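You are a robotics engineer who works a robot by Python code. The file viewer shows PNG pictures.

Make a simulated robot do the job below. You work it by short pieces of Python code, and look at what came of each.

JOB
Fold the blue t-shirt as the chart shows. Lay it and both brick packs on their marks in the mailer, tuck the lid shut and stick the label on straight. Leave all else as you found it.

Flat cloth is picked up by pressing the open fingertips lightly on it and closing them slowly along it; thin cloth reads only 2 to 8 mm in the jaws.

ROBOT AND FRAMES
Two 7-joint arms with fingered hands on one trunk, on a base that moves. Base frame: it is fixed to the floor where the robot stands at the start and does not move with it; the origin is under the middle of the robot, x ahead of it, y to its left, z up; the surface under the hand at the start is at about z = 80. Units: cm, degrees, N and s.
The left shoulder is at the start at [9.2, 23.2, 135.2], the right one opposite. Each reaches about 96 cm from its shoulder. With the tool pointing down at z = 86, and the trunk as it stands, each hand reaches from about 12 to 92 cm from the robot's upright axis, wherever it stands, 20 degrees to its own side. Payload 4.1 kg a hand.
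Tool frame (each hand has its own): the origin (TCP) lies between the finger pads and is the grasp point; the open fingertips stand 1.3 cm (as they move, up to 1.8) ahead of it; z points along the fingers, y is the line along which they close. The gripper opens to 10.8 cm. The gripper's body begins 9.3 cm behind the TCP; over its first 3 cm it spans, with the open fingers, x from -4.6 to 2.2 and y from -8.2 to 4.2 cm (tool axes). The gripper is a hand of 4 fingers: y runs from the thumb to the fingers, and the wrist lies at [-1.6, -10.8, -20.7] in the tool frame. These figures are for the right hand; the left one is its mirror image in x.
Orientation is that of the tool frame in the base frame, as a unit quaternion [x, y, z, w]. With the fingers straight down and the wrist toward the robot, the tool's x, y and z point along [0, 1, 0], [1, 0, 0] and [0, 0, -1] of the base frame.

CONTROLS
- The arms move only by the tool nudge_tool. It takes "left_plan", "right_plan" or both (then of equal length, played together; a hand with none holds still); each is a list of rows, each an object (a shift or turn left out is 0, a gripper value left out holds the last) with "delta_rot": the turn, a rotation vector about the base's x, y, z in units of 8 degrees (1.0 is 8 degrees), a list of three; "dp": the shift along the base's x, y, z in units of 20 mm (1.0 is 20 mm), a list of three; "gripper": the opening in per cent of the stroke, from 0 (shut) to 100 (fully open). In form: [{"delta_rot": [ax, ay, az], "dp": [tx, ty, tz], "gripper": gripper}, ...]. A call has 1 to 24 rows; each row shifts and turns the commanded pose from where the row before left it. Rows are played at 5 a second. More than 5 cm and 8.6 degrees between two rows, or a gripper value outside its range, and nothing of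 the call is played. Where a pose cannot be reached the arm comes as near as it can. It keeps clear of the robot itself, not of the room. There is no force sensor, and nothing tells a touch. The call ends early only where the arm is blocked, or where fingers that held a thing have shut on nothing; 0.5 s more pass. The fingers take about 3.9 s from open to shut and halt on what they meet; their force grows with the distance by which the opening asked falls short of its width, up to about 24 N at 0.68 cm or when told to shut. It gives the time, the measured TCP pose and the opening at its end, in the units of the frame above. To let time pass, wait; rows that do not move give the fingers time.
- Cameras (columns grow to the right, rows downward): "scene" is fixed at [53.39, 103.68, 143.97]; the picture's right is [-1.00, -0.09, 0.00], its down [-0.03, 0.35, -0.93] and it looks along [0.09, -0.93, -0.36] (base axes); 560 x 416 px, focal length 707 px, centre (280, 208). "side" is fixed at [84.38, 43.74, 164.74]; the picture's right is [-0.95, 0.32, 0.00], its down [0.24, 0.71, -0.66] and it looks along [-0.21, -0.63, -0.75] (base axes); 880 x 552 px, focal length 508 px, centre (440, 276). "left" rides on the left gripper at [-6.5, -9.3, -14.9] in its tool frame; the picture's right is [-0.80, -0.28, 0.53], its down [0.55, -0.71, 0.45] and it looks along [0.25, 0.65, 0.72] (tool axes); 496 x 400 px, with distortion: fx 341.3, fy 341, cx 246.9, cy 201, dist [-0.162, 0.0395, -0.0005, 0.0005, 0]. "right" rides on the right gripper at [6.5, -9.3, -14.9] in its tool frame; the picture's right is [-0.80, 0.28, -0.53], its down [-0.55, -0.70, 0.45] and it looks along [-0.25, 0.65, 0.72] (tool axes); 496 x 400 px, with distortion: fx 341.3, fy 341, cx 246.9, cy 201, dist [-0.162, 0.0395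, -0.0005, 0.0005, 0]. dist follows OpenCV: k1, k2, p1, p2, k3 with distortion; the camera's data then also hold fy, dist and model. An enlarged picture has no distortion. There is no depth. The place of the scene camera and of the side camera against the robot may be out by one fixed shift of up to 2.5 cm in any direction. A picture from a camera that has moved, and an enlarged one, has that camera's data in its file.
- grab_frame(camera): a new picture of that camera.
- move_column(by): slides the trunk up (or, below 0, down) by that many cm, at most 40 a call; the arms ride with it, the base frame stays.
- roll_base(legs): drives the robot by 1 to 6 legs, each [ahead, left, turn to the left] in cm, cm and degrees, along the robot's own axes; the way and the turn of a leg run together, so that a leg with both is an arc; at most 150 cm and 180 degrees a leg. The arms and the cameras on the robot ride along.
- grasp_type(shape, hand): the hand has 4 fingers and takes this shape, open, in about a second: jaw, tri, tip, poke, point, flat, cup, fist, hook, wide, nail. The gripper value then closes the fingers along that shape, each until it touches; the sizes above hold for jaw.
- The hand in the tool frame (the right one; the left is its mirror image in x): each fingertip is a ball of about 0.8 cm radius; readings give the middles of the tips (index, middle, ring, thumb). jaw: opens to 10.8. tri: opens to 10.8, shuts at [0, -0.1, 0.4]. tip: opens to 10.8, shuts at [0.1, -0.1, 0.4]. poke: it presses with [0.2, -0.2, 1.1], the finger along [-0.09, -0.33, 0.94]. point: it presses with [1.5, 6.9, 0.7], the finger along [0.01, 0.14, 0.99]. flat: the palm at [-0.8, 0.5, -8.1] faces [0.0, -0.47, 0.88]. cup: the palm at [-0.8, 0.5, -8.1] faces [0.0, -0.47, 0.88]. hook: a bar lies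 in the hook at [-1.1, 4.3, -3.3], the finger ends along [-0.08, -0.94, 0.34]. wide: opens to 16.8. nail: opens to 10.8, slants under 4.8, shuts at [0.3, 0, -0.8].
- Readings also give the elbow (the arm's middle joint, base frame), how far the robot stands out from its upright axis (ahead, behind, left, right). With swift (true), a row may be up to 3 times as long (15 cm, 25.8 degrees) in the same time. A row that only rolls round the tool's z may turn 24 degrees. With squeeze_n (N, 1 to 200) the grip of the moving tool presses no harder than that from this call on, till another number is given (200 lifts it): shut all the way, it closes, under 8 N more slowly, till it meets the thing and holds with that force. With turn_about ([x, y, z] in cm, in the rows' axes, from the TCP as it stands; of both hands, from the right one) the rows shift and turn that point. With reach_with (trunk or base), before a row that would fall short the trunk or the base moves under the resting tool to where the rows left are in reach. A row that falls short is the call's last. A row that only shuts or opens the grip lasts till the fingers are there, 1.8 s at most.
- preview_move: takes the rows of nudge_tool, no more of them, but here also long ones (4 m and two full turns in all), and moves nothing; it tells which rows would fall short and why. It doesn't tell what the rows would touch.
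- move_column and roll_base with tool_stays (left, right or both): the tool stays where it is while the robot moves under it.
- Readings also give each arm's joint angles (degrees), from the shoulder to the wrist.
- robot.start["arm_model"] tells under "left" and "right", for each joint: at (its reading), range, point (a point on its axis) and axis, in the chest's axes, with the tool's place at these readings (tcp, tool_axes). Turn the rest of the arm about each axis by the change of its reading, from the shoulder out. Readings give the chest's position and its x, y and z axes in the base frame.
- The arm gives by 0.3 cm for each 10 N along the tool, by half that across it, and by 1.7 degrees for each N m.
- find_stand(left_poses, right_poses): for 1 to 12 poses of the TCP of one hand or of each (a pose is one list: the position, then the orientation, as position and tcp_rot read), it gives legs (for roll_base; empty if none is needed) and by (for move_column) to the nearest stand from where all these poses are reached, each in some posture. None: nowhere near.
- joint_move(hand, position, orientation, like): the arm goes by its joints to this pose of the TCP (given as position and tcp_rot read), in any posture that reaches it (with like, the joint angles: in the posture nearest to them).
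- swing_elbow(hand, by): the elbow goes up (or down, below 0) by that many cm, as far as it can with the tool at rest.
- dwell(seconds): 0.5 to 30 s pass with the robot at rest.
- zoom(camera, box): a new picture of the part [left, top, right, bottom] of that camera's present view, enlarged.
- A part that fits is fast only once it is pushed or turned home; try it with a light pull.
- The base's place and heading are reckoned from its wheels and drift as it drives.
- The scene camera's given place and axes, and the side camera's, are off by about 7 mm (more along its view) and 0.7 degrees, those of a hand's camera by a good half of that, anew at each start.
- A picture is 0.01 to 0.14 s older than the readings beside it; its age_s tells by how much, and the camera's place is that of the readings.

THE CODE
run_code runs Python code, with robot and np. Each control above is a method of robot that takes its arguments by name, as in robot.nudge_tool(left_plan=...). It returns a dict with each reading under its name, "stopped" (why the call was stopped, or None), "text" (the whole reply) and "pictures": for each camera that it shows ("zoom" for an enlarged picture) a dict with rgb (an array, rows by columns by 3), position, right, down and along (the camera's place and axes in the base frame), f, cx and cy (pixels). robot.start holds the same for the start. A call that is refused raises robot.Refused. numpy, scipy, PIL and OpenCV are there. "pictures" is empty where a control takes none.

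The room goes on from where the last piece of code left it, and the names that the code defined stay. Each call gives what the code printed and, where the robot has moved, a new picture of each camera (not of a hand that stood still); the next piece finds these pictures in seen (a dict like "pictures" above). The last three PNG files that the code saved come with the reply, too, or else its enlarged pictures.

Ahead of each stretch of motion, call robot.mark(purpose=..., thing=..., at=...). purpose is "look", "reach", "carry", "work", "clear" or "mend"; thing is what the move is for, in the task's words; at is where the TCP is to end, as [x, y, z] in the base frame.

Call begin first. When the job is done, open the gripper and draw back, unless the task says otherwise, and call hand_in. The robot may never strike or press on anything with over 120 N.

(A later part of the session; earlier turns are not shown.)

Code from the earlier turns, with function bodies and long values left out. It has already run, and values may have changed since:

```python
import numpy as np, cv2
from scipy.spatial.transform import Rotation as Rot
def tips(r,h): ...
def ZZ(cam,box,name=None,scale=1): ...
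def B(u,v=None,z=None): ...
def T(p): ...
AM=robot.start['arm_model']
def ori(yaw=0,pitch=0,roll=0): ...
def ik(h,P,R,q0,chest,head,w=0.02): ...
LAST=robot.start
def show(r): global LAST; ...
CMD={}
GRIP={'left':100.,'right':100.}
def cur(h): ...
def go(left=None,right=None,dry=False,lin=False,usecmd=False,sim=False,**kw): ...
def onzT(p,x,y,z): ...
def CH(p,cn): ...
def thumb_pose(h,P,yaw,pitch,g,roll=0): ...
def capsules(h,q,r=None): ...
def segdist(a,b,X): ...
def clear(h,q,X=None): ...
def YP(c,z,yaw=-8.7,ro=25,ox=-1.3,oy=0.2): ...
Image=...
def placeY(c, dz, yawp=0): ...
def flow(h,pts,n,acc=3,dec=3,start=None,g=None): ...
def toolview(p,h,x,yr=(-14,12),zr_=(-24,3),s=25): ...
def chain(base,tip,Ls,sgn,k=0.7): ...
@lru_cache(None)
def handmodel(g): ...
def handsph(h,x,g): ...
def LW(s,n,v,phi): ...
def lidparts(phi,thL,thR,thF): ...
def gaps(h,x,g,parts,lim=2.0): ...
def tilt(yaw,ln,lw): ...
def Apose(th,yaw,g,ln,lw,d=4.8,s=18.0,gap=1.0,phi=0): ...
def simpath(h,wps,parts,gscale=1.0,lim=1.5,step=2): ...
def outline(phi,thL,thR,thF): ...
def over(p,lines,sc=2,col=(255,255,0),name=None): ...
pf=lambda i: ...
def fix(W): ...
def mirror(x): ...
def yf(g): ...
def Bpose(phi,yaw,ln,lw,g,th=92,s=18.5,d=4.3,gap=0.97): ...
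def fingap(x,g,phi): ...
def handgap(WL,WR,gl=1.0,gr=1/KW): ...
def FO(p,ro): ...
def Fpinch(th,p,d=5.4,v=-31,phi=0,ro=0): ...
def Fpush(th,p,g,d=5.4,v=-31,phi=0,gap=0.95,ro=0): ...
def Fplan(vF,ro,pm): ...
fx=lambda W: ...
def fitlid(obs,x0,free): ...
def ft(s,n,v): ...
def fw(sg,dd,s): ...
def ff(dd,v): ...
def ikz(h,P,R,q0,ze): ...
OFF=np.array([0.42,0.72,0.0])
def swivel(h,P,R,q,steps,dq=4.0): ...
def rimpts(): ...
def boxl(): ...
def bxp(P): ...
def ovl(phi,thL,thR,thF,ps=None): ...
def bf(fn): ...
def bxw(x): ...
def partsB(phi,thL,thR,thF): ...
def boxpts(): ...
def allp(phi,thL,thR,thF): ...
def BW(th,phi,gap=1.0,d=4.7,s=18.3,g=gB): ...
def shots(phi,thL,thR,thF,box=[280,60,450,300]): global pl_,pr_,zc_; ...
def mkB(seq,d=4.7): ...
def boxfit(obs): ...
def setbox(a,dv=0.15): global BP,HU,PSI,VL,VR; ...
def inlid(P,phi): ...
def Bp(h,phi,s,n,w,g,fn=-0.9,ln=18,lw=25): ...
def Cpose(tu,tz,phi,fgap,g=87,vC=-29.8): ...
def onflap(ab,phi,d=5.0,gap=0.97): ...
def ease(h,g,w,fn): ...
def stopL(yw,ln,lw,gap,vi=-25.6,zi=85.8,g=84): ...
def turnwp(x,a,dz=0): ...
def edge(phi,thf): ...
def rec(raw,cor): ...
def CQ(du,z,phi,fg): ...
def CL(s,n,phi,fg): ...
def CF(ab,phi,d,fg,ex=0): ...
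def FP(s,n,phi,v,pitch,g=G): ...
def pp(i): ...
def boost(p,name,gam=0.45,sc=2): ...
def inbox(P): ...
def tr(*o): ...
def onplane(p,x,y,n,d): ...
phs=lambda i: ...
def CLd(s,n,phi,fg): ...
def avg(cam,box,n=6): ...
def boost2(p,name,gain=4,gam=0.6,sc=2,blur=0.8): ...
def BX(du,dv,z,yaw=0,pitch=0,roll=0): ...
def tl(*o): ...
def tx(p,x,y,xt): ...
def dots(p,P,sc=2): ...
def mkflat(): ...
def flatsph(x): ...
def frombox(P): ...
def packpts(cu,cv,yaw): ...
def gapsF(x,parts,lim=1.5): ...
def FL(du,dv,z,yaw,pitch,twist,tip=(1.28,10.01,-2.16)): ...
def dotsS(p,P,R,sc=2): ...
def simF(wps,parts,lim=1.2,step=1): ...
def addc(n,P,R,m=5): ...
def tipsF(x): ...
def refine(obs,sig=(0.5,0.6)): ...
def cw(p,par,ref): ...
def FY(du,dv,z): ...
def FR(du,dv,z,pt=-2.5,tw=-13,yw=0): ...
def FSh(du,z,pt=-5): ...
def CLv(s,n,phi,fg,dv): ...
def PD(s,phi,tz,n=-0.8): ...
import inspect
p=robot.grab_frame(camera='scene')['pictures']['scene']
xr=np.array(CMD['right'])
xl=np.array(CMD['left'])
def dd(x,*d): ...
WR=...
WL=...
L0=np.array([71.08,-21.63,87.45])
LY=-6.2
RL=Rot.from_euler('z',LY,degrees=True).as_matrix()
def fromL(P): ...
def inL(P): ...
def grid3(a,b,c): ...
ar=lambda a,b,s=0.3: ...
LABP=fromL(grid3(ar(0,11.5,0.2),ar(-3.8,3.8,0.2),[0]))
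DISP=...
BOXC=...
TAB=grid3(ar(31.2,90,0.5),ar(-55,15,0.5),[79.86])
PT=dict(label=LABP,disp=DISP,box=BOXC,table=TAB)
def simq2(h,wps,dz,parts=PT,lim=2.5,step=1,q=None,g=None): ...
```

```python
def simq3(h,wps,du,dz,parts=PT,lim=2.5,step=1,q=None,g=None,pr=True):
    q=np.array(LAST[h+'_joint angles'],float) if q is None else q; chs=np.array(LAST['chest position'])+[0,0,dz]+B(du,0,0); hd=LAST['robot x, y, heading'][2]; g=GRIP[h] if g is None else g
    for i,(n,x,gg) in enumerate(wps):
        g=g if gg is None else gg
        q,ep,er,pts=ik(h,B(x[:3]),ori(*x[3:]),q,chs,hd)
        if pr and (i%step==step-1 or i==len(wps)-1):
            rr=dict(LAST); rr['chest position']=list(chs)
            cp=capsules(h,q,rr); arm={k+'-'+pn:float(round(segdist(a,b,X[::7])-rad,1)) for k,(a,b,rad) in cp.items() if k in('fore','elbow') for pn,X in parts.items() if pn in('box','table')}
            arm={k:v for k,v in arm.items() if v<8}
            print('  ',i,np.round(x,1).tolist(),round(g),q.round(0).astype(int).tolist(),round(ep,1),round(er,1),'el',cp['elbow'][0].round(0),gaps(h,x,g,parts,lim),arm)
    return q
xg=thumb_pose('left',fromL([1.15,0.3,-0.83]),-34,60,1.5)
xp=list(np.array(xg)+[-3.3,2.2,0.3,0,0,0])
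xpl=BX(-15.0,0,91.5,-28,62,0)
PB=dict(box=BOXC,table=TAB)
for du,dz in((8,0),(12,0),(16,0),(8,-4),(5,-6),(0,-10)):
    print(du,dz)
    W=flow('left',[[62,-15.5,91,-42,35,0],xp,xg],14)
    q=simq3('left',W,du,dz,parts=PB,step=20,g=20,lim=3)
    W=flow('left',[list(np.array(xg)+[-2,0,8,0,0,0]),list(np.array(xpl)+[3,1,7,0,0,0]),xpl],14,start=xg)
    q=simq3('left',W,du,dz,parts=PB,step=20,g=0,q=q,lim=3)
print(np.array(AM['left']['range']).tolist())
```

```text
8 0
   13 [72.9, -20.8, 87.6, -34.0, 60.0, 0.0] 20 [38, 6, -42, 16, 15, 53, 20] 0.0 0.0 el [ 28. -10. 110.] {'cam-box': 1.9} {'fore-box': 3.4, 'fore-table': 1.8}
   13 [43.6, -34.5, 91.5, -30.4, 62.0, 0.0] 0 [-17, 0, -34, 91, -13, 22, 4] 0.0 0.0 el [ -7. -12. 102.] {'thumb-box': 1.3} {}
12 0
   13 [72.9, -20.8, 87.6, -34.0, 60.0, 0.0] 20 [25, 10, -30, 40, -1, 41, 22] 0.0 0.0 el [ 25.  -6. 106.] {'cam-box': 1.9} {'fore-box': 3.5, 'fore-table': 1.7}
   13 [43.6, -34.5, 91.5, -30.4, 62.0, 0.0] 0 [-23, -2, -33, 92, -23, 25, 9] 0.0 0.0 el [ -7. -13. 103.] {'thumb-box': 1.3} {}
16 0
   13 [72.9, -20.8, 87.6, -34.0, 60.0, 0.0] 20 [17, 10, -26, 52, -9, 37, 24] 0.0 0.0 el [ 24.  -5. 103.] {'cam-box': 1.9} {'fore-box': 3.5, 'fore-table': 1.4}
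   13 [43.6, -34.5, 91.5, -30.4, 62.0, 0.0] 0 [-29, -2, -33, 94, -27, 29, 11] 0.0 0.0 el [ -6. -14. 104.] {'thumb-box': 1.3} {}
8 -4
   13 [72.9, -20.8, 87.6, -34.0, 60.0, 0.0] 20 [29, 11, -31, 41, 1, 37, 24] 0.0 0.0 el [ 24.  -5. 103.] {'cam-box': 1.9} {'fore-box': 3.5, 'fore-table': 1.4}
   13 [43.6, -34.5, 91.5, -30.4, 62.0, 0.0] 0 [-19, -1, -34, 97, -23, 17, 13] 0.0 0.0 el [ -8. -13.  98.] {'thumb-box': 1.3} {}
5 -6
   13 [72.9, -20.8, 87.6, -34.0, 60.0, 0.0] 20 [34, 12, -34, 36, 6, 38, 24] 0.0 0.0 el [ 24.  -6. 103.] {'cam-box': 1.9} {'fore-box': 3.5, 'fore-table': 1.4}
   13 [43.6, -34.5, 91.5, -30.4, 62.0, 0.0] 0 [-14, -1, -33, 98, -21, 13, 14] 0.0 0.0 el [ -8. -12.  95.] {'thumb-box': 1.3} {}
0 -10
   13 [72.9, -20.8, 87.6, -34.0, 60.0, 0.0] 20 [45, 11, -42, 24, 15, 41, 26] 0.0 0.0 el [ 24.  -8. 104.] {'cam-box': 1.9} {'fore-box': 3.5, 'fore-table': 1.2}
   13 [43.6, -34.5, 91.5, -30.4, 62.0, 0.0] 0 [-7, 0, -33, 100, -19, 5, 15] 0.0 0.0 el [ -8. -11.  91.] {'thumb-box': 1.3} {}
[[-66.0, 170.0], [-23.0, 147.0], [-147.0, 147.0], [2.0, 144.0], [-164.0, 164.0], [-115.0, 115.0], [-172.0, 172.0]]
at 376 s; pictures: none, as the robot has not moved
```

```python
def simq3(h,wps,db,parts=PT,lim=2.5,step=1,q=None,g=None,pr=True):
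    q=np.array(LAST[h+'_joint angles'],float) if q is None else q; chs=np.array(LAST['chest position'])+[0,0,db[2]]+B(db[0],db[1],0); hd=LAST['robot x, y, heading'][2]; g=GRIP[h] if g is None else g
    for i,(n,x,gg) in enumerate(wps):
        g=g if gg is None else gg
        q,ep,er,pts=ik(h,B(x[:3]),ori(*x[3:]),q,chs,hd)
        if pr and (i%step==step-1 or i==len(wps)-1):
            rr=dict(LAST); rr['chest position']=list(chs)
            cp=capsules(h,q,rr); arm={k+'-'+pn:float(round(segdist(a,b,X[::7])-rad,1)) for k,(a,b,rad) in cp.items() if k in('fore','elbow') for pn,X in parts.items() if pn in('box','table')}
            arm={k:v for k,v in arm.items() if v<8}
            print('  ',i,np.round(x,1).tolist(),round(g),q.round(0).astype(int).tolist(),round(ep,1),round(er,1),'el',cp['elbow'][0].round(0),gaps(h,x,g,parts,lim),arm)
    return q
def qafter(h,db,x=None):
    q=np.array(LAST[h+'_joint angles'],float); hd=LAST['robot x, y, heading'][2]; x=CMD[h] if x is None else x
    for t in np.linspace(0.1,1,10):
        chs=np.array(LAST['chest position'])+[0,0,db[2]*t]+B(db[0]*t,db[1]*t,0)
        q=ik(h,B(x[:3]),ori(*x[3:]),q,chs,hd)[0]
    return q
for db in((12,0,0),(16,0,0),(10,10,0),(13,12,0),(13,18,0)):
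    print(db,qafter('left',db).round(0),qafter('right',db).round(0))
    W=flow('left',[[62,-15.5,91,-42,35,0],xp,xg],14)
    q=simq3('left',W,db,parts=PB,step=20,g=20,lim=3,q=qafter('left',db))
    W=flow('left',[list(np.array(xg)+[-2,0,8,0,0,0]),list(np.array(xpl)+[3,1,7,0,0,0]),xpl],14,start=xg)
    q=simq3('left',W,db,parts=PB,step=20,g=0,q=q,lim=3)
print(T(LAST['chest position']),LAST['stands out'])
```

```text
(12, 0, 0) [ 46.  51. -90.  96.   2. -16.  65.] [  29.   25. -100.  128.  -15. -111.  106.]
   13 [72.9, -20.8, 87.6, -34.0, 60.0, 0.0] 20 [25, 10, -30, 41, -1, 41, 22] 0.0 0.0 el [ 25.  -6. 106.] {'cam-box': 1.9} {'fore-box': 3.5, 'fore-table': 1.7}
   13 [43.6, -34.5, 91.5, -30.4, 62.0, 0.0] 0 [-23, -2, -34, 92, -22, 25, 9] 0.0 0.0 el [ -7. -13. 103.] {'thumb-box': 1.3} {}
(16, 0, 0) [ 42.  53. -88. 102.  -2. -20.  65.] [  22.   23. -101.  128.  -23. -113.  102.]
   13 [72.9, -20.8, 87.6, -34.0, 60.0, 0.0] 20 [17, 10, -26, 52, -8, 37, 24] 0.0 0.0 el [ 24.  -5. 103.] {'cam-box': 1.9} {'fore-box': 3.5, 'fore-table': 1.5}
   13 [43.6, -34.5, 91.5, -30.4, 62.0, 0.0] 0 [-29, -2, -34, 94, -26, 29, 10] 0.0 0.0 el [ -6. -14. 104.] {'thumb-box': 1.3} {}
(10, 10, 0) [ 52.  39. -92.  91.   4. -22.  67.] [ 27.  43. -99. 134. -19. -99. 106.]
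   13 [72.9, -20.8, 87.6, -34.0, 60.0, 0.0] 20 [32, -3, -23, 26, -5, 43, 16] 0.0 0.0 el [ 27.  -4. 108.] {'cam-box': 1.9} {'fore-box': 3.3, 'fore-table': 2.3}
   13 [43.6, -34.5, 91.5, -30.4, 62.0, 0.0] 0 [-22, -15, -33, 81, -29, 27, 5] 0.0 0.0 el [ -6. -12. 104.] {'thumb-box': 1.3} {}
(13, 12, 0) [ 50.  38. -92.  95.   2. -28.  68.] [  24.   46. -102.  137.  -24. -100.  107.]
   13 [72.9, -20.8, 87.6, -34.0, 60.0, 0.0] 20 [25, -5, -18, 37, -15, 38, 18] 0.0 0.0 el [ 25.  -3. 105.] {'cam-box': 1.9} {'fore-box': 3.3, 'fore-table': 2.1}
   13 [43.6, -34.5, 91.5, -30.4, 62.0, 0.0] 0 [-27, -19, -33, 80, -35, 30, 5] 0.0 0.0 el [ -5. -12. 106.] {'thumb-box': 1.3} {}
(13, 18, 0) [ 52.  30. -93.  92.   3. -32.  69.] [  22.   57. -102.  138.  -27.  -90.  109.]
   13 [72.9, -20.8, 87.6, -34.0, 60.0, 0.0] 20 [29, -12, -12, 29, -18, 40, 12] 0.0 0.0 el [ 27.  -1. 107.] {'cam-box': 1.9} {'fore-box': 3.2, 'fore-table': 2.7}
   13 [43.6, -34.5, 91.5, -30.4, 62.0, 0.0] 0 [-24, -21, -40, 76, -18, 27, -12] 0.0 0.0 el [ -3.  -8. 106.] {'thumb-box': 1.3} {}
[-11.74415844 -33.1408923  139.02      ] [78.0, 29.0, 50.0, 43.0]
at 376 s; pictures: none, as the robot has not moved
```

```python
print(T(tips(LAST,'right'))-OFF)
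robot.mark(purpose='reach',thing='label',at=list(B(xg[:3])))
r=robot.grasp_type(shape='tri',hand='left'); show(r); GRIP['left']=100
d=B(12,0,0)[:2]; hd=np.radians(LAST['robot x, y, heading'][2])
loc=np.array([[np.cos(hd),np.sin(hd)],[-np.sin(hd),np.cos(hd)]])@d; print(loc)
r=robot.roll_base(legs=[[float(loc[0]),float(loc[1]),0.0]],tool_stays='left'); show(r)
for h in CMD: CMD[h]=np.array(cur(h))
print(CMD)
```

```text
[[ 37.73273614 -34.32925463  92.02761443]
 [ 37.76596883 -36.21278708  92.04764192]
 [ 37.70508192 -37.87334063  92.46291859]
 [ 25.73244962 -35.30457422  91.55604762]]
t=376.8 stopped=None
left: T[58.83, -19.38, 89.25] yaw -48.3 z[0.142, -0.134, -0.981] gap 10.31 q[59, 42, -98, 73, 14, -1, 64] elbow[26.0, 9.0, 126.0]
      tips [[-0.97, 6.08, 0.41], [1.03, 6.19, 0.47], [2.75, -0.77, -5.51], [0.76, -6.06, 0.18]]
right: T[32.16, -34.19, 92.09] yaw -2.6 z[0.062, -0.0, -0.998] gap 10.5 q[37, 28, -90, 120, -4, -98, 103] elbow[20.0, -69.0, 112.0]
      tips [[0.86, 5.99, 0.42], [-1.02, 6.11, 0.4], [-2.68, 6.15, -0.02], [-0.66, -5.96, 0.16]]
base [-16.81, -31.54, -5.9] chest [-15.85, -31.37, 139.02] out [78.0, 29.0, 50.0, 43.0]
[11.99641788 -0.29318614]
t=380.0 stopped=None
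left: T[58.9, -19.32, 89.31] yaw -48.2 z[0.142, -0.134, -0.981] gap 10.42 q[46, 52, -89, 97, 1, -16, 65] elbow[31.0, 16.0, 123.0]
      tips [[-0.97, 6.08, 0.41], [1.0, 6.09, 0.42], [2.73, -0.81, -5.9], [0.7, -6.07, 0.18]]
right: T[44.24, -34.14, 92.11] yaw -2.5 z[0.062, -0.0, -0.998] gap 10.5 q[37, 28, -90, 120, -4, -98, 103] elbow[32.0, -69.0, 112.0]
      tips [[0.86, 5.99, 0.42], [-1.02, 6.11, 0.4], [-2.68, 6.15, -0.02], [-0.66, -5.96, 0.16]]
base [-4.33, -32.79, -6.2] chest [-3.91, -32.9, 139.02] out [66.0, 29.0, 57.0, 43.0]
{'left': array([ 58.90260377, -19.32218075,  89.31      , -47.99550111,
        11.23747442,   0.94151774]), 'right': array([ 44.23601701, -34.13585797,  92.11      ,  -2.5121742 ,
         3.56496884,   0.14344982])}
at 380 s; pictures: scene, right, left, side
```

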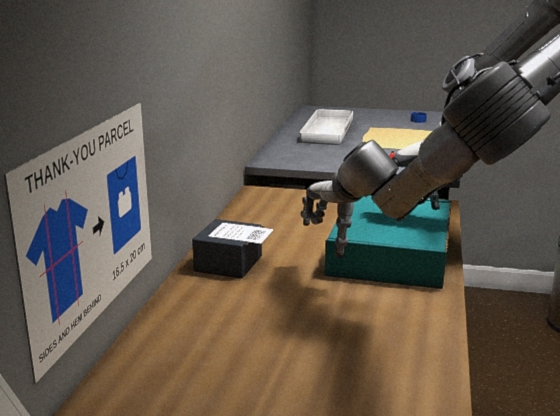

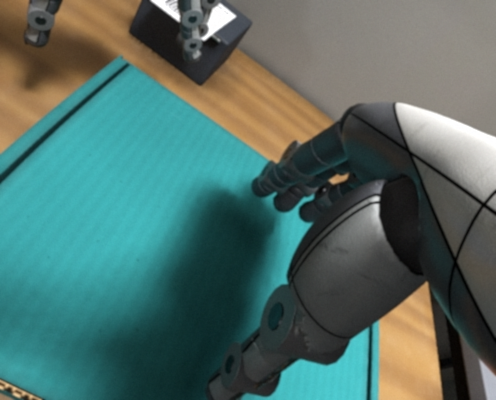

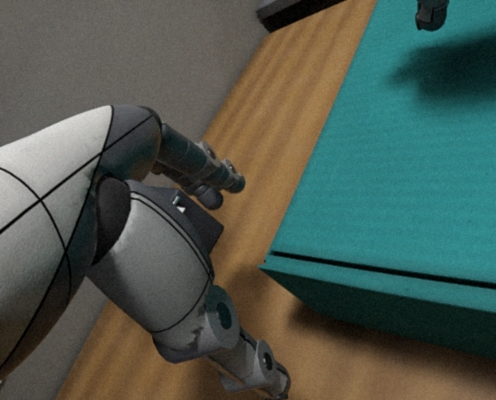

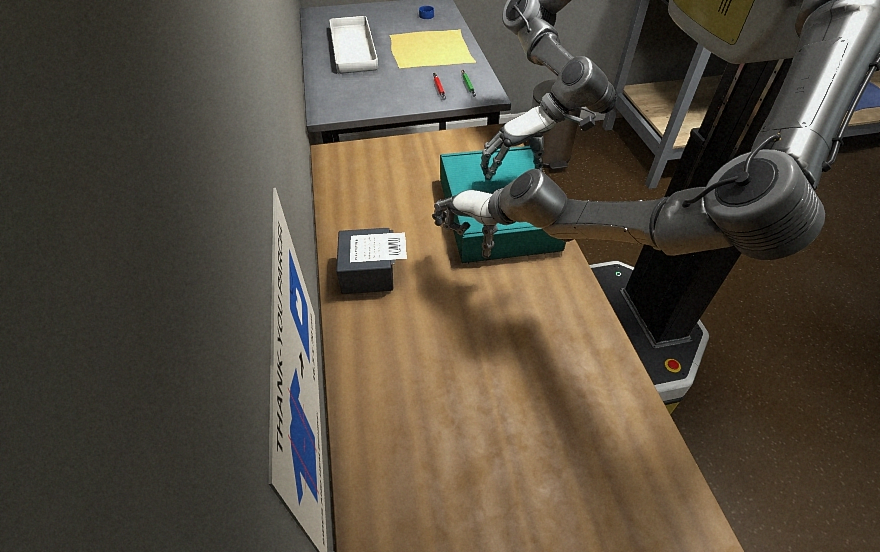

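```python
xg=thumb_pose('left',fromL([1.15,0.3,-0.83]),-34,60,1.5)
xp=list(np.array(xg)+[-3.6,2.4,1.0,-1,-5,0])
WL=flow('left',[[62.5,-17.6,90.5,-44,28,0.5],[66,-17.5,89.8,-39,44,0],xp],16,g=([1,12,16],[98,26,24]))
simq3('left',WL,(0,0,0),step=2,lim=3)
xw=BX(-6,-13.5,95,65,12,0)
WR=flow('right',[list((np.array(CMD['right'])+xw)/2+[0,-1,1,0,0,0]),xw],16,g=([1,12,16],[63,30,30]))
simq3('right',WR,(0,0,0),step=3,lim=3)
print(handgap(WL,WR))
go(left=WL,right=WR,usecmd=True,lin=True,dry=True)
```

```text
1 [59.5, -18.9, 89.6, -47.5, 13.8, 0.9] 91 [43, 51, -85, 95, -1, -14, 65] 0.0 0.0 el [ 30.  16. 122.] {} {}
   3 [60.7, -18.1, 90.2, -46.1, 19.8, 0.7] 78 [35, 50, -75, 92, -6, -9, 63] 0.0 0.0 el [ 27.  16. 119.] {} {}
   5 [62.2, -17.6, 90.5, -44.4, 26.6, 0.5] 65 [27, 46, -63, 88, -9, -3, 59] 0.0 0.0 el [ 23.  15. 115.] {} {}
   7 [63.6, -17.5, 90.4, -42.4, 33.4, 0.3] 52 [20, 40, -53, 83, -12, 3, 54] 0.0 0.0 el [ 21.  12. 111.] {} {}
   9 [65.1, -17.5, 90.0, -40.3, 40.1, 0.1] 39 [16, 33, -44, 78, -12, 10, 47] 0.0 0.0 el [ 19.   9. 108.] {} {}
   11 [66.7, -17.6, 89.6, -38.0, 46.8, 0.0] 26 [15, 26, -37, 71, -11, 18, 39] 0.0 0.0 el [ 18.   5. 105.] {} {'fore-table': 7.2}
   13 [68.5, -18.1, 88.9, -35.9, 52.5, 0.0] 25 [15, 19, -32, 63, -9, 26, 32] 0.0 0.0 el [ 19.   1. 104.] {'middle-label': 2.3, 'ring-label': 2.3, 'index-label': 2.8} {'fore-box': 7.5, 'fore-table': 4.9}
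   15 [69.3, -18.4, 88.6, -35.0, 55.0, 0.0] 24 [16, 17, -30, 59, -7, 29, 29] 0.0 0.0 el [ 20.  -0. 104.] {'middle-label': 1.7, 'ring-label': 1.9, 'index-label': 2.1, 'thumb-label': 2.4, 'ring-disp': 2.9} {'fore-box': 6.7, 'fore-table': 3.9}
   2 [45.1, -36.2, 92.9, 5.0, 4.5, 0.1] 57 [39, 34, -91, 122, -5, -90, 99] 0.0 0.0 el [ 32. -73. 114.] {} {}
   5 [46.9, -40.0, 94.1, 20.0, 6.5, 0.1] 48 [42, 47, -93, 125, -6, -70, 91] 0.0 0.0 el [ 32. -80. 120.] {} {}
   8 [48.7, -43.3, 94.7, 35.0, 8.4, 0.1] 39 [45, 57, -94, 123, -8, -47, 84] 0.0 0.0 el [ 31. -84. 125.] {} {}
   11 [50.5, -46.2, 94.9, 50.0, 10.4, 0.0] 30 [48, 63, -95, 116, -9, -24, 77] 0.0 0.0 el [ 30. -87. 129.] {} {}
   14 [51.9, -48.2, 95.0, 61.3, 11.8, 0.0] 30 [50, 65, -97, 109, -9, -6, 71] 0.0 0.0 el [ 31. -87. 130.] {} {}
   15 [52.0, -48.4, 95.0, 62.6, 12.0, 0.0] 30 [51, 65, -97, 108, -9, -4, 71] 0.0 0.0 el [ 31. -87. 131.] {} {}
[13.3, 14.0, 15.0, 16.4, 17.7, 18.9, 20.1, 21.3, 22.4, 23.6, 24.8, 26.0, 26.7, 27.2, 27.5, 27.7]
left 16 rows, max step 1.07 cm 3.5 deg
right 16 rows, max step 1.52 cm 5.0 deg
PREVIEW: every row is in reach
left fingertips at the last pose, as now bent (base frame): [[68.6, -30.4, 93.3], [70.0, -28.9, 93.3], [64.4, -21.5, 91.3], [64.5, -24.3, 83.4]]
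right fingertips at the last pose, as now bent (base frame): [[48.2, -49.2, 95.9], [49.8, -50.2, 95.9], [51.1, -51.3, 96.3], [42.8, -59.8, 93.6]]
at 380 s; pictures: scene, side
```

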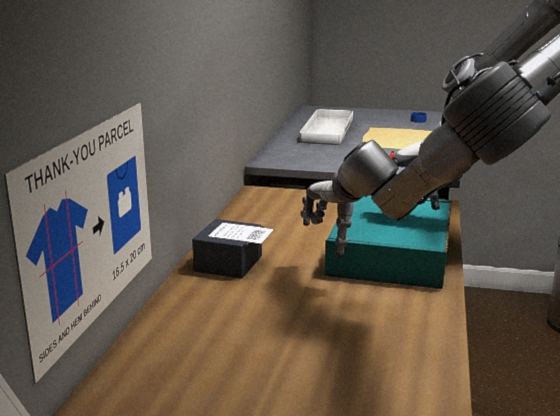

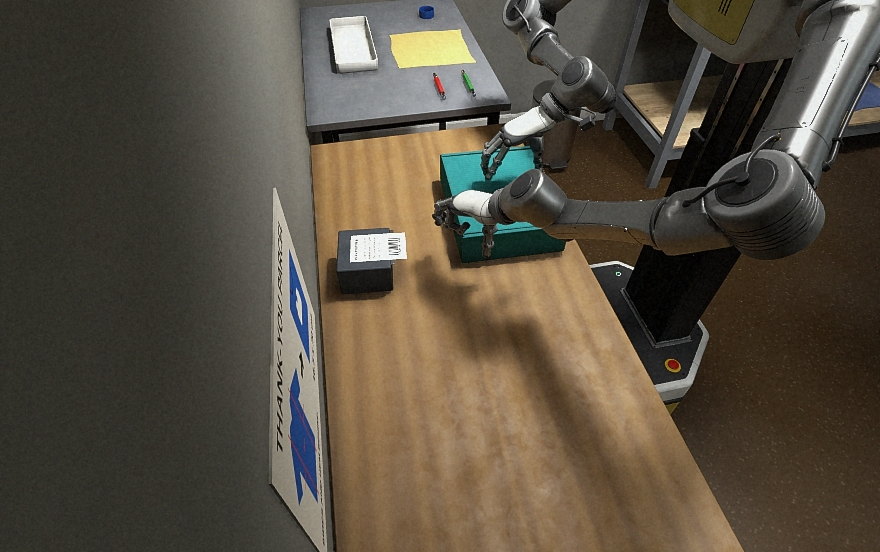

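```python
robot.mark(purpose='reach',thing='label',at=list(B(xp[:3])))
r=go(left=WL,right=WR,usecmd=True,lin=True)
q=np.array(r['left_joint angles']); cp=capsules('left',q); print({k:(a.round(1),b.round(1),c) for k,(a,b,c) in cp.items() if k in('fore','drum','cam')})
pl_=CH(ZZ('left',[0,0,496,400]),'left'); pr_=CH(ZZ('right',[0,0,496,400]),'right')
lab=[fromL([[0,-3.8,0],[0,3.8,0],[11.5,3.8,0],[11.5,-3.8,0],[0,-3.8,0]])]
boxl=[frombox([[0.19,14.93,87.9],[0.19,-14.93,87.9],[-23.45,-14.93,87.9],[-23.45,14.93,87.9],[0.19,14.93,87.9]])]
over(pl_,lab+boxl,sc=2,name='ol'); over(pr_,lab+boxl,sc=2,name='or')
zs=CH(ZZ('scene',[190,170,430,330],'zs',1.5),'scene')
```

```text
t=384.4 stopped=None
left: T[69.4, -18.47, 88.55] yaw -34.9 z[0.668, -0.47, -0.577] gap 2.65 q[16, 17, -29, 59, -9, 29, 31] elbow[20.0, -0.0, 104.0]
      tips [[-0.83, 2.08, 0.4], [0.98, 1.99, 0.38], [2.74, -0.7, -6.04], [0.12, -2.23, 0.29]]
right: T[52.12, -48.36, 94.99] yaw 62.3 z[0.092, 0.188, -0.978] gap 4.97 q[51, 65, -97, 110, -7, -5, 69] elbow[31.0, -87.0, 130.0]
      tips [[0.9, 3.32, 0.57], [-0.96, 3.35, 0.4], [-2.76, 3.43, 0.0], [-0.21, -3.29, 0.29]]
base [-4.35, -32.8, -6.2] chest [-3.91, -33.11, 138.98] out [73.0, 29.0, 41.0, 62.0]
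{'fore': (array([30.1, -4.2, 97.8]), array([47.5, -9.3, 88.4]), 4.4), 'drum': (array([49.1, -3.3, 91.8]), array([53.2, -6.1, 92. ]), 5.0), 'cam': (array([ 50.1, -13.9,  89.7]), array([ 51.6, -13.1,  90.1]), 2.4)}
at 384 s; pictures: scene, right, left, side, ol.png, or.png, zs.png
```

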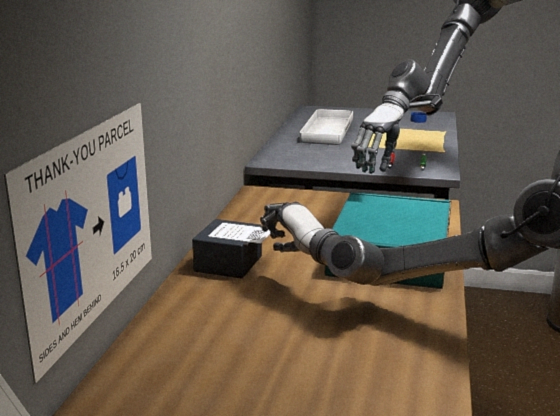

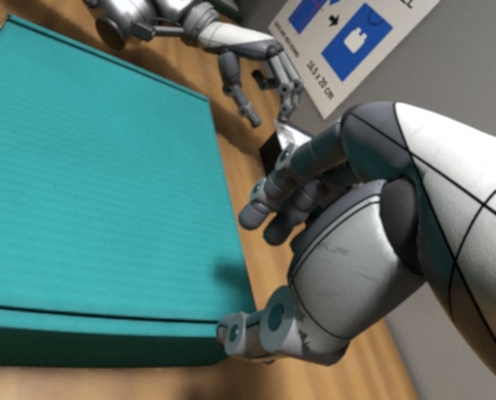

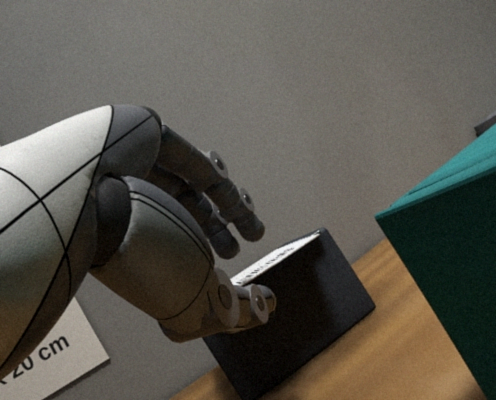

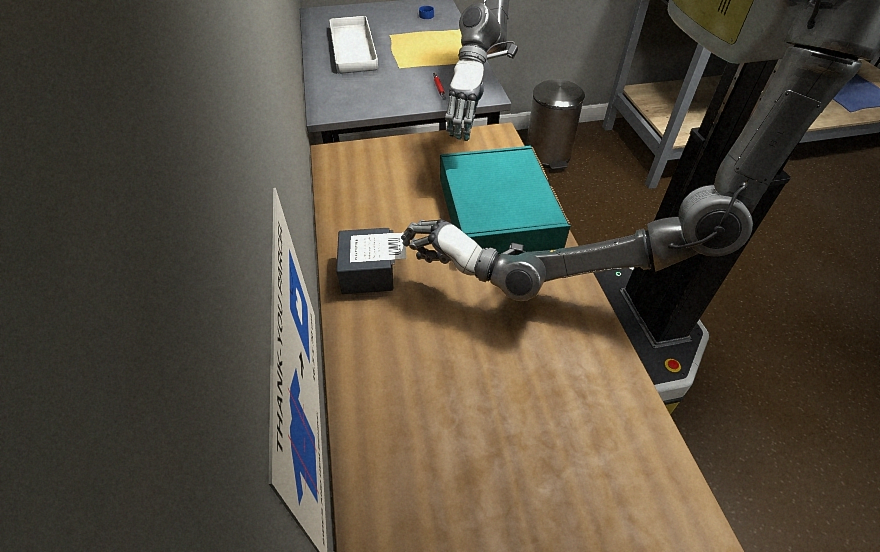

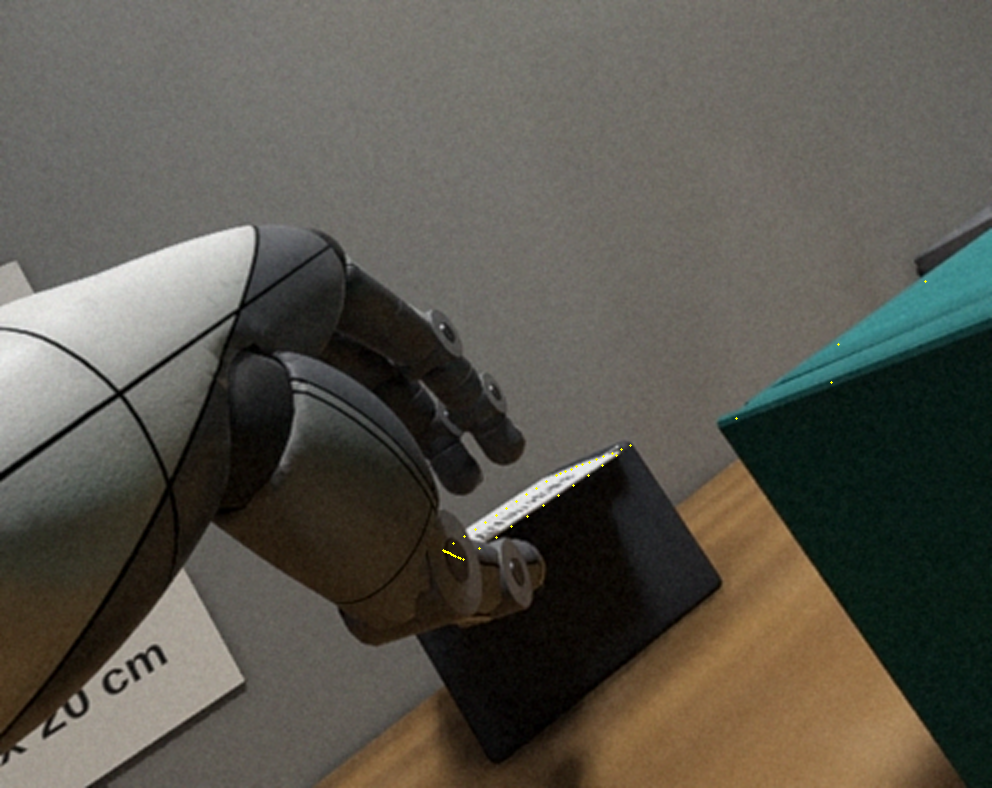

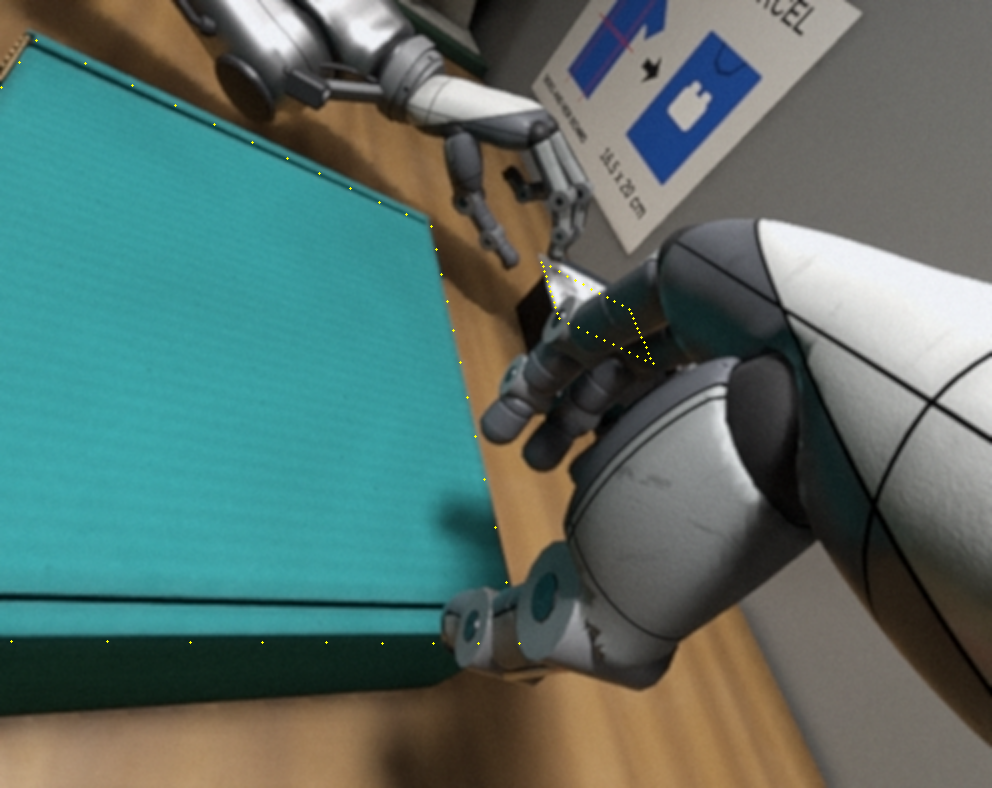

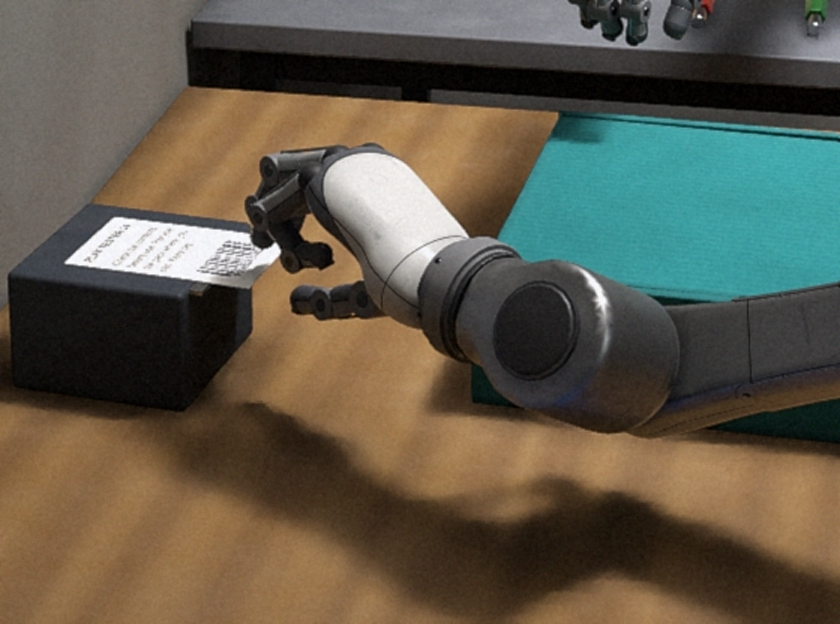

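```python
tp=tips(LAST,'left')-B(OFF); print(inL(T(tp)).round(2))
zs=CH(ZZ('scene',[225,195,315,262]),'scene'); zd=CH(ZZ('side',[345,205,465,280]),'side')
for p,nm in((zs,'zs'),(zd,'zd')):
    q=dict(p); q['rgb']=dots(p,tp,1); over(q,lab,sc=1,name=nm,col=(255,0,0))
pz=avg('left',[190,190,390,350],4); q=dict(pz); q['rgb']=np.clip((pz['rgb']/255*2.0)**0.7*255,0,255).astype(np.uint8); q['rgb']=dots(q,tp,1); over(q,lab,sc=2,name='zl',col=(255,0,0))
```

```text
[[-1.41  0.74  2.57]
 [-0.6   2.35  2.5 ]
 [-5.7   7.18  4.01]
 [-3.21  2.81 -0.89]]
at 384 s; pictures: zs.png, zd.png, zl.png
```

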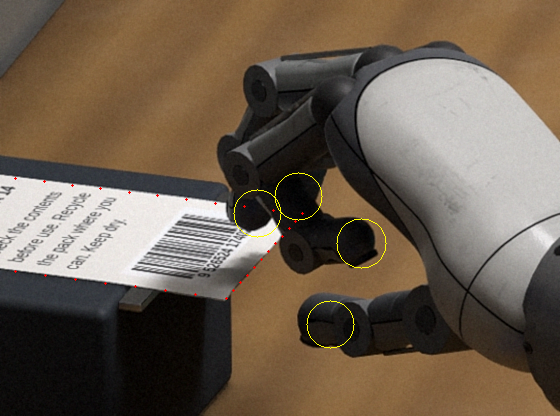

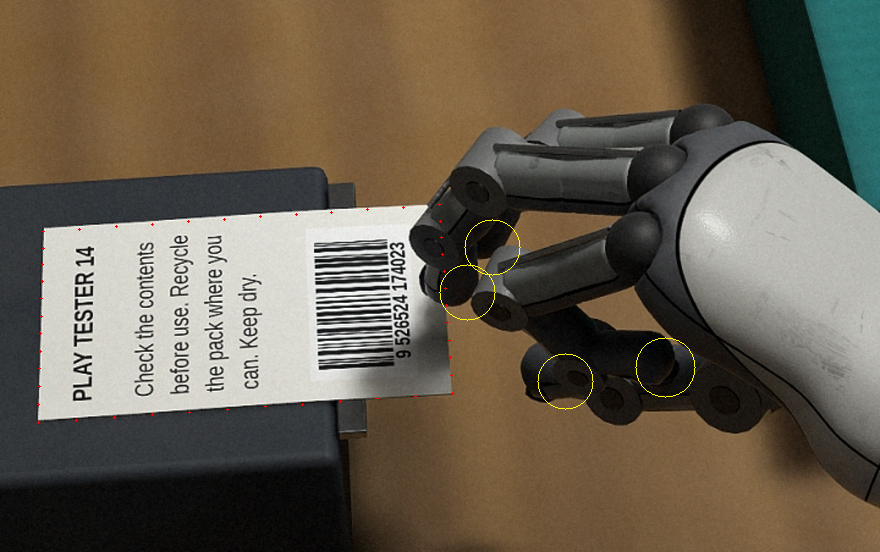

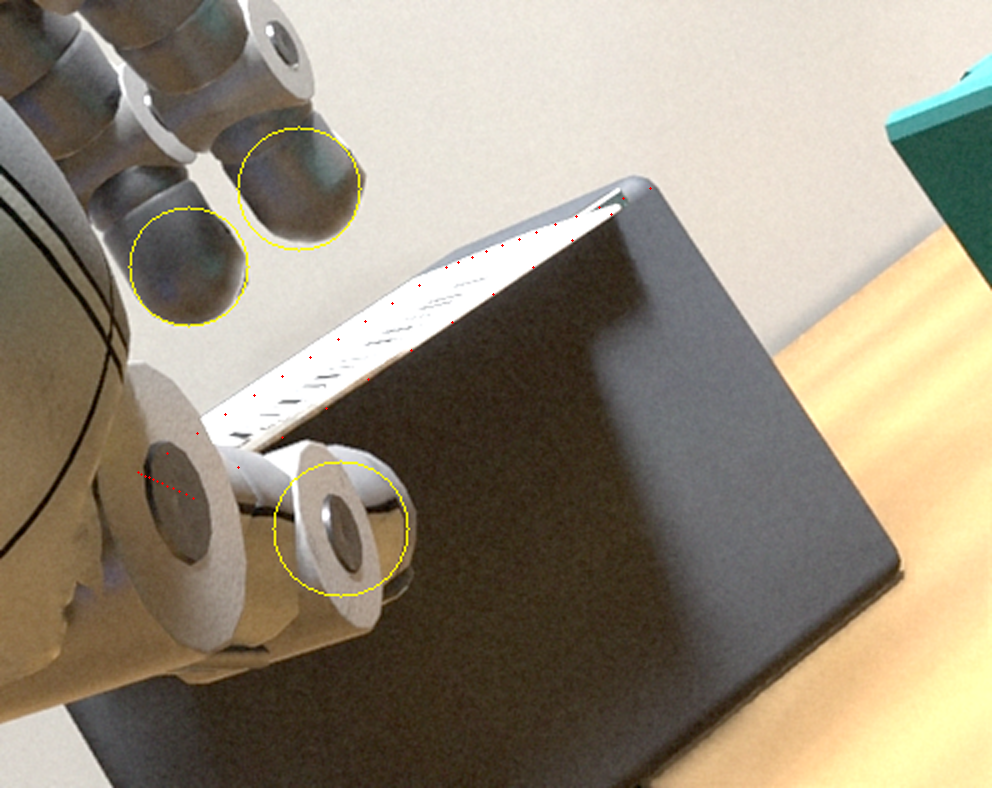

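```python
L0=np.array([71.08-0.37,-21.63+0.3,87.43])
LABP=fromL(grid3(ar(0,11.5,0.2),ar(-3.8,3.8,0.2),[0]))
DISP=fromL(np.vstack([grid3([3.25],ar(-6.1,6.1),ar(-7.6,-0.05)),grid3(ar(3.25,14.5),ar(-6.1,6.1),[-0.05]),grid3(ar(3.25,14.5),[-6.1,6.1],ar(-7.6,-0.05)),grid3(ar(2.42,3.25,0.2),ar(-5,5,0.2),[-0.05,-0.4])]))
PT=dict(label=LABP,disp=DISP,box=BOXC,table=TAB)
lab=[fromL([[0,-3.8,0],[0,3.8,0],[11.5,3.8,0],[11.5,-3.8,0],[0,-3.8,0]])]
xg=thumb_pose('left',fromL([1.15,0.2,-0.83]),-33,59,1.5)
x1=list(np.array(xg)+[-1.5,1.0,0.1,-0.8,-1,0])
WL=flow('left',[x1,xg],7,acc=2,dec=2,g=([1,7],[24,20]))
simq3('left',WL,(0,0,0),step=1,lim=2.2)
robot.mark(purpose='reach',thing='label',at=list(B(xg[:3])))
r=go(left=WL,usecmd=True,lin=True)
def lshots(lb=None):
    global zs,zd,pz
    tp=tips(LAST,'left')-B(OFF); print(inL(T(tp)).round(2)); print('cmd-meas',(np.array(CMD['left'])-cur('left')).round(2))
    zs=CH(ZZ('scene',[195,190,305,272],'zs',1.5),'scene'); zd=CH(ZZ('side',[330,200,460,295],'zd'),'side')
    pz=avg('left',[170,150,390,350],3); q=dict(pz); q['rgb']=np.clip((pz['rgb']/255*1.8)**0.7*255,0,255).astype(np.uint8); q['rgb']=dots(q,tp,1); over(q,lab if lb is None else lb,sc=2,name='zl',col=(255,0,0))
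lshots()
```

```text
0 [69.5, -18.5, 88.4, -34.9, 55.4, 0.0] 24 [16, 16, -29, 57, -9, 31, 30] 0.0 0.0 el [ 20.  -1. 104.] {'middle-label': 1.5, 'ring-label': 1.8, 'index-label': 1.9} {'fore-box': 6.6, 'fore-table': 3.5}
   1 [69.9, -18.8, 88.1, -34.6, 56.3, 0.0] 23 [17, 15, -28, 55, -8, 32, 28] 0.0 0.0 el [ 20.  -2. 104.] {'middle-label': 1.2, 'index-label': 1.4, 'ring-label': 1.4, 'thumb-label': 1.9, 'ring-disp': 2.2} {'fore-box': 6.2, 'fore-table': 3.0}
   2 [70.5, -19.2, 87.8, -34.1, 57.3, 0.0] 23 [18, 13, -28, 52, -7, 35, 27] 0.0 0.0 el [ 21.  -3. 104.] {'middle-label': 0.9, 'index-label': 0.9, 'ring-label': 1.1, 'thumb-label': 1.5, 'ring-disp': 1.5, 'middle-disp': 1.7} {'fore-box': 5.5, 'fore-table': 2.4}
   3 [71.2, -19.7, 87.6, -33.7, 58.1, 0.0] 22 [20, 12, -27, 49, -6, 36, 25] 0.0 0.0 el [ 22.  -4. 104.] {'middle-label': 0.7, 'index-label': 0.7, 'ring-label': 0.9, 'thumb-label': 1.0, 'middle-disp': 1.1, 'ring-disp': 1.1, 'index-disp': 1.8} {'fore-box': 4.9, 'fore-table': 2.2}
   4 [71.8, -20.1, 87.6, -33.3, 58.7, 0.0] 21 [21, 11, -27, 46, -6, 37, 24] 0.0 0.0 el [ 23.  -5. 105.] {'middle-label': 0.6, 'index-label': 0.6, 'middle-disp': 0.7, 'ring-label': 0.8, 'thumb-label': 0.8, 'ring-disp': 0.9, 'index-disp': 1.2, 'thumb-disp': 2.1} {'fore-box': 4.3, 'fore-table': 1.9}
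   5 [72.3, -20.4, 87.6, -33.1, 58.9, 0.0] 21 [22, 10, -27, 45, -5, 38, 23] 0.0 0.0 el [ 23.  -5. 105.] {'middle-label': 0.6, 'index-label': 0.6, 'middle-disp': 0.6, 'thumb-label': 0.7, 'ring-label': 0.8, 'index-disp': 0.9, 'ring-disp': 0.9, 'thumb-disp': 1.7, 'cam-box': 1.9} {'fore-box': 3.9, 'fore-table': 1.9}
   6 [72.5, -20.6, 87.6, -33.0, 59.0, 0.0] 20 [22, 10, -27, 44, -5, 38, 23] 0.0 0.0 el [ 24.  -5. 105.] {'middle-label': 0.5, 'index-label': 0.6, 'middle-disp': 0.6, 'thumb-label': 0.7, 'index-disp': 0.7, 'ring-label': 0.8, 'ring-disp': 0.8, 'thumb-disp': 1.4, 'cam-box': 1.7} {'fore-box': 3.7, 'fore-table': 1.9}
t=386.3 stopped=None
left: T[72.64, -20.62, 87.52] yaw -33.0 z[0.718, -0.463, -0.52] gap 2.27 q[22, 10, -26, 46, -5, 37, 23] elbow[24.0, -5.0, 105.0]
      tips [[-1.03, 1.77, 0.35], [0.86, 1.78, 0.37], [2.74, -0.7, -6.04], [0.07, -1.95, 0.28]]
right: T[52.06, -48.41, 95.0] yaw 62.3 z[0.093, 0.189, -0.977] gap 4.97 q[51, 66, -97, 110, -7, -6, 69] elbow[31.0, -87.0, 130.0]
      tips [[0.9, 3.32, 0.57], [-0.96, 3.35, 0.4], [-2.76, 3.43, 0.0], [-0.21, -3.29, 0.29]]
base [-4.35, -32.8, -6.2] chest [-3.9, -33.14, 138.98] out [76.0, 29.0, 36.0, 63.0]
[[ 2.13 -1.31  1.42]
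 [ 3.    0.36  1.42]
 [-2.21  5.08  2.64]
 [ 0.84  0.57 -1.72]]
cmd-meas [-0.11  0.03  0.03 -0.13  0.35 -0.09]
at 386 s; pictures: scene, left, side, zs.png, zd.png, zl.png
```

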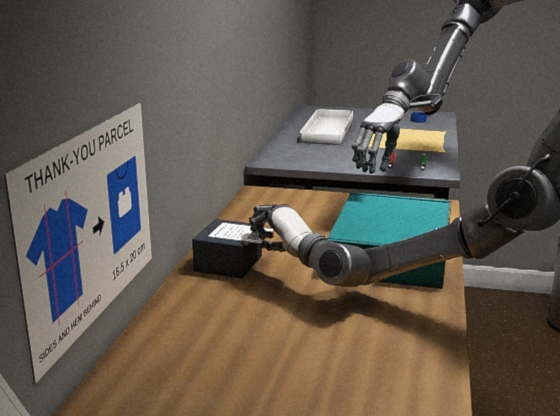

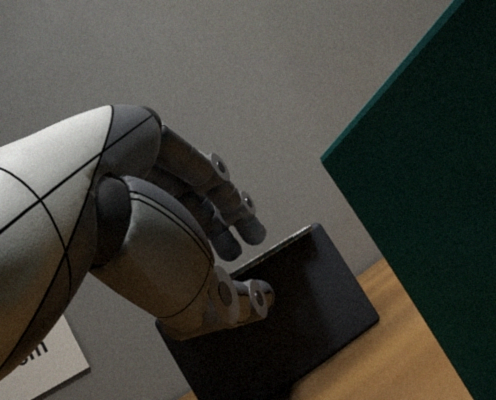

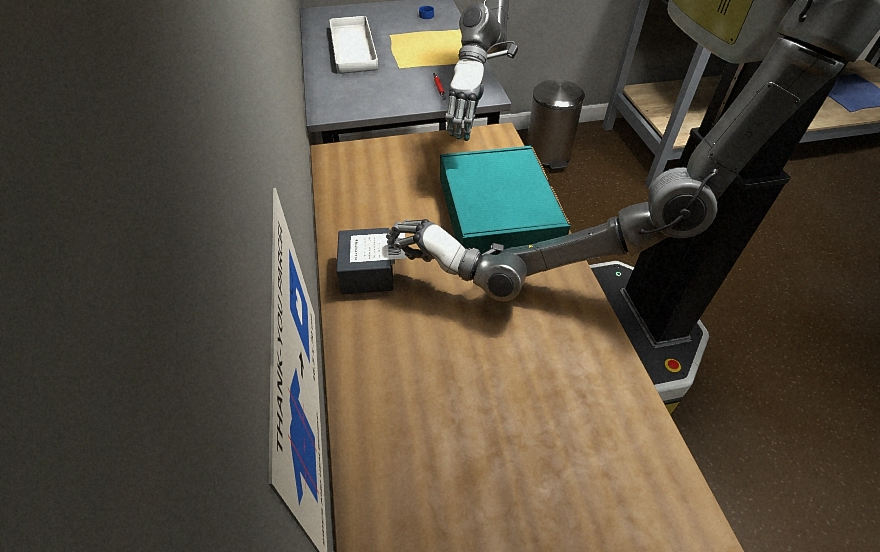

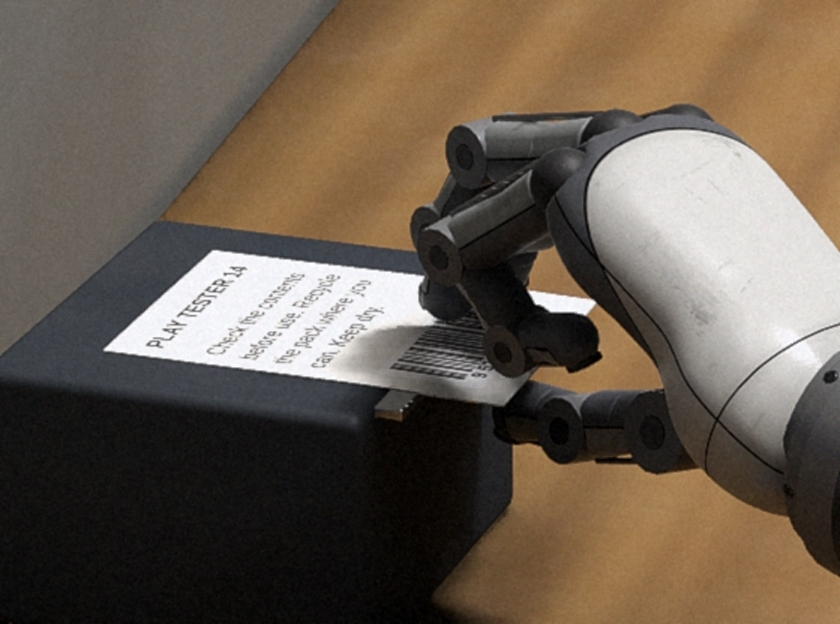

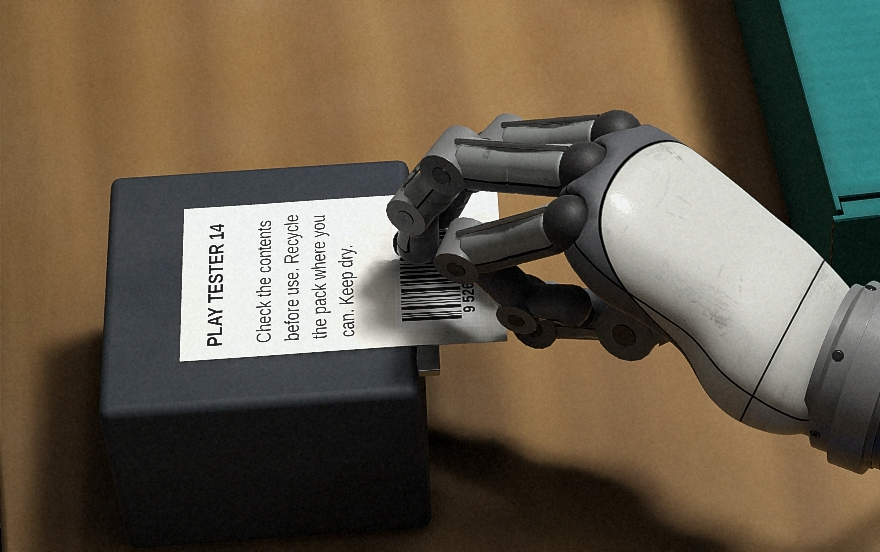

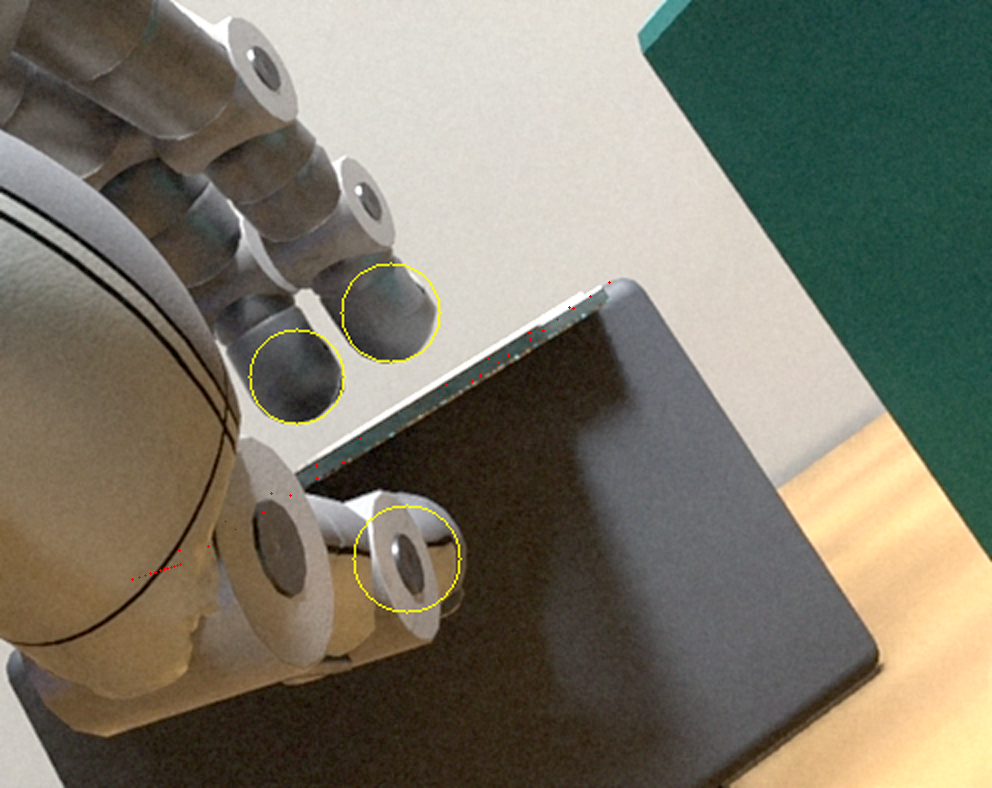

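```python
x0=np.array(CMD['left'])
WL=[(1,dd(x0,-0.03,0,0.2),14),(1,dd(x0,-0.06,0,0.35),9),(1,dd(x0,-0.08,0,0.42),4),(1,dd(x0,-0.08,0,0.45),0),(1,dd(x0,-0.08,0,0.45),0),(1,dd(x0,-0.08,0,0.45),0)]
r=go(left=WL,usecmd=True,lin=True,squeeze_n=10); print(r['text'][:300])
lshots()
```

```text
t=389.1 stopped=None
left: T[72.55, -20.63, 88.02] yaw -32.9 z[0.719, -0.464, -0.518] gap 0.46 q[21, 10, -26, 47, -6, 36, 24] elbow[23.0, -4.0, 105.0]
      tips [[-0.95, 0.81, 0.44], [0.85, 0.71, 0.29], [2.77, -0.63, -6.93], [-0.05, -0.77, 0.26]]
right: T[52.06, -48.4, 95.0] yaw 62.3 z[0.093, 0.189, -0.977] gap 4.97 q[51, 66, -97, 110, -7, -6, 69] elbow[31.0, -87.0, 130.0]
      tips [[0.9, 3.32, 0.57], [-0.96, 3.35, 0.4], [-2.76, 3.43, 0.0], [-0.21, -3.29, 0.29]]
base [-4.35, -32.79, -6.2] chest [-3.93, -33.12, 138.98] out [76.0, 29.0, 36.0, 62.0]
clock: 389.1
left_position: [69.34, -29.68, 88.02]
left_tcp_rot: [0.79, 0.367, 0.207, 0.445]
left_finger_gap: 0.46
left_shape: tri
left_fingertips: [[-0.95, 0.81, 0.44], [0.85, 0.71, 0.29], [2.77, -0.63, -6.93], [-0.05, -0.77, 0.26]]
left_joint angles: [21.4, 10.3, -26.4, 47.3, -5.7, 36.4, 23.8]
lef
[[ 1.7  -1.07  1.05]
 [ 2.34  0.62  1.05]
 [-2.93  5.41  3.64]
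 [ 1.23  0.17 -0.2 ]]
cmd-meas [-0.1   0.05 -0.02 -0.15  0.2  -0.02]
at 389 s; pictures: scene, left, side, zs.png, zd.png, zl.png
```

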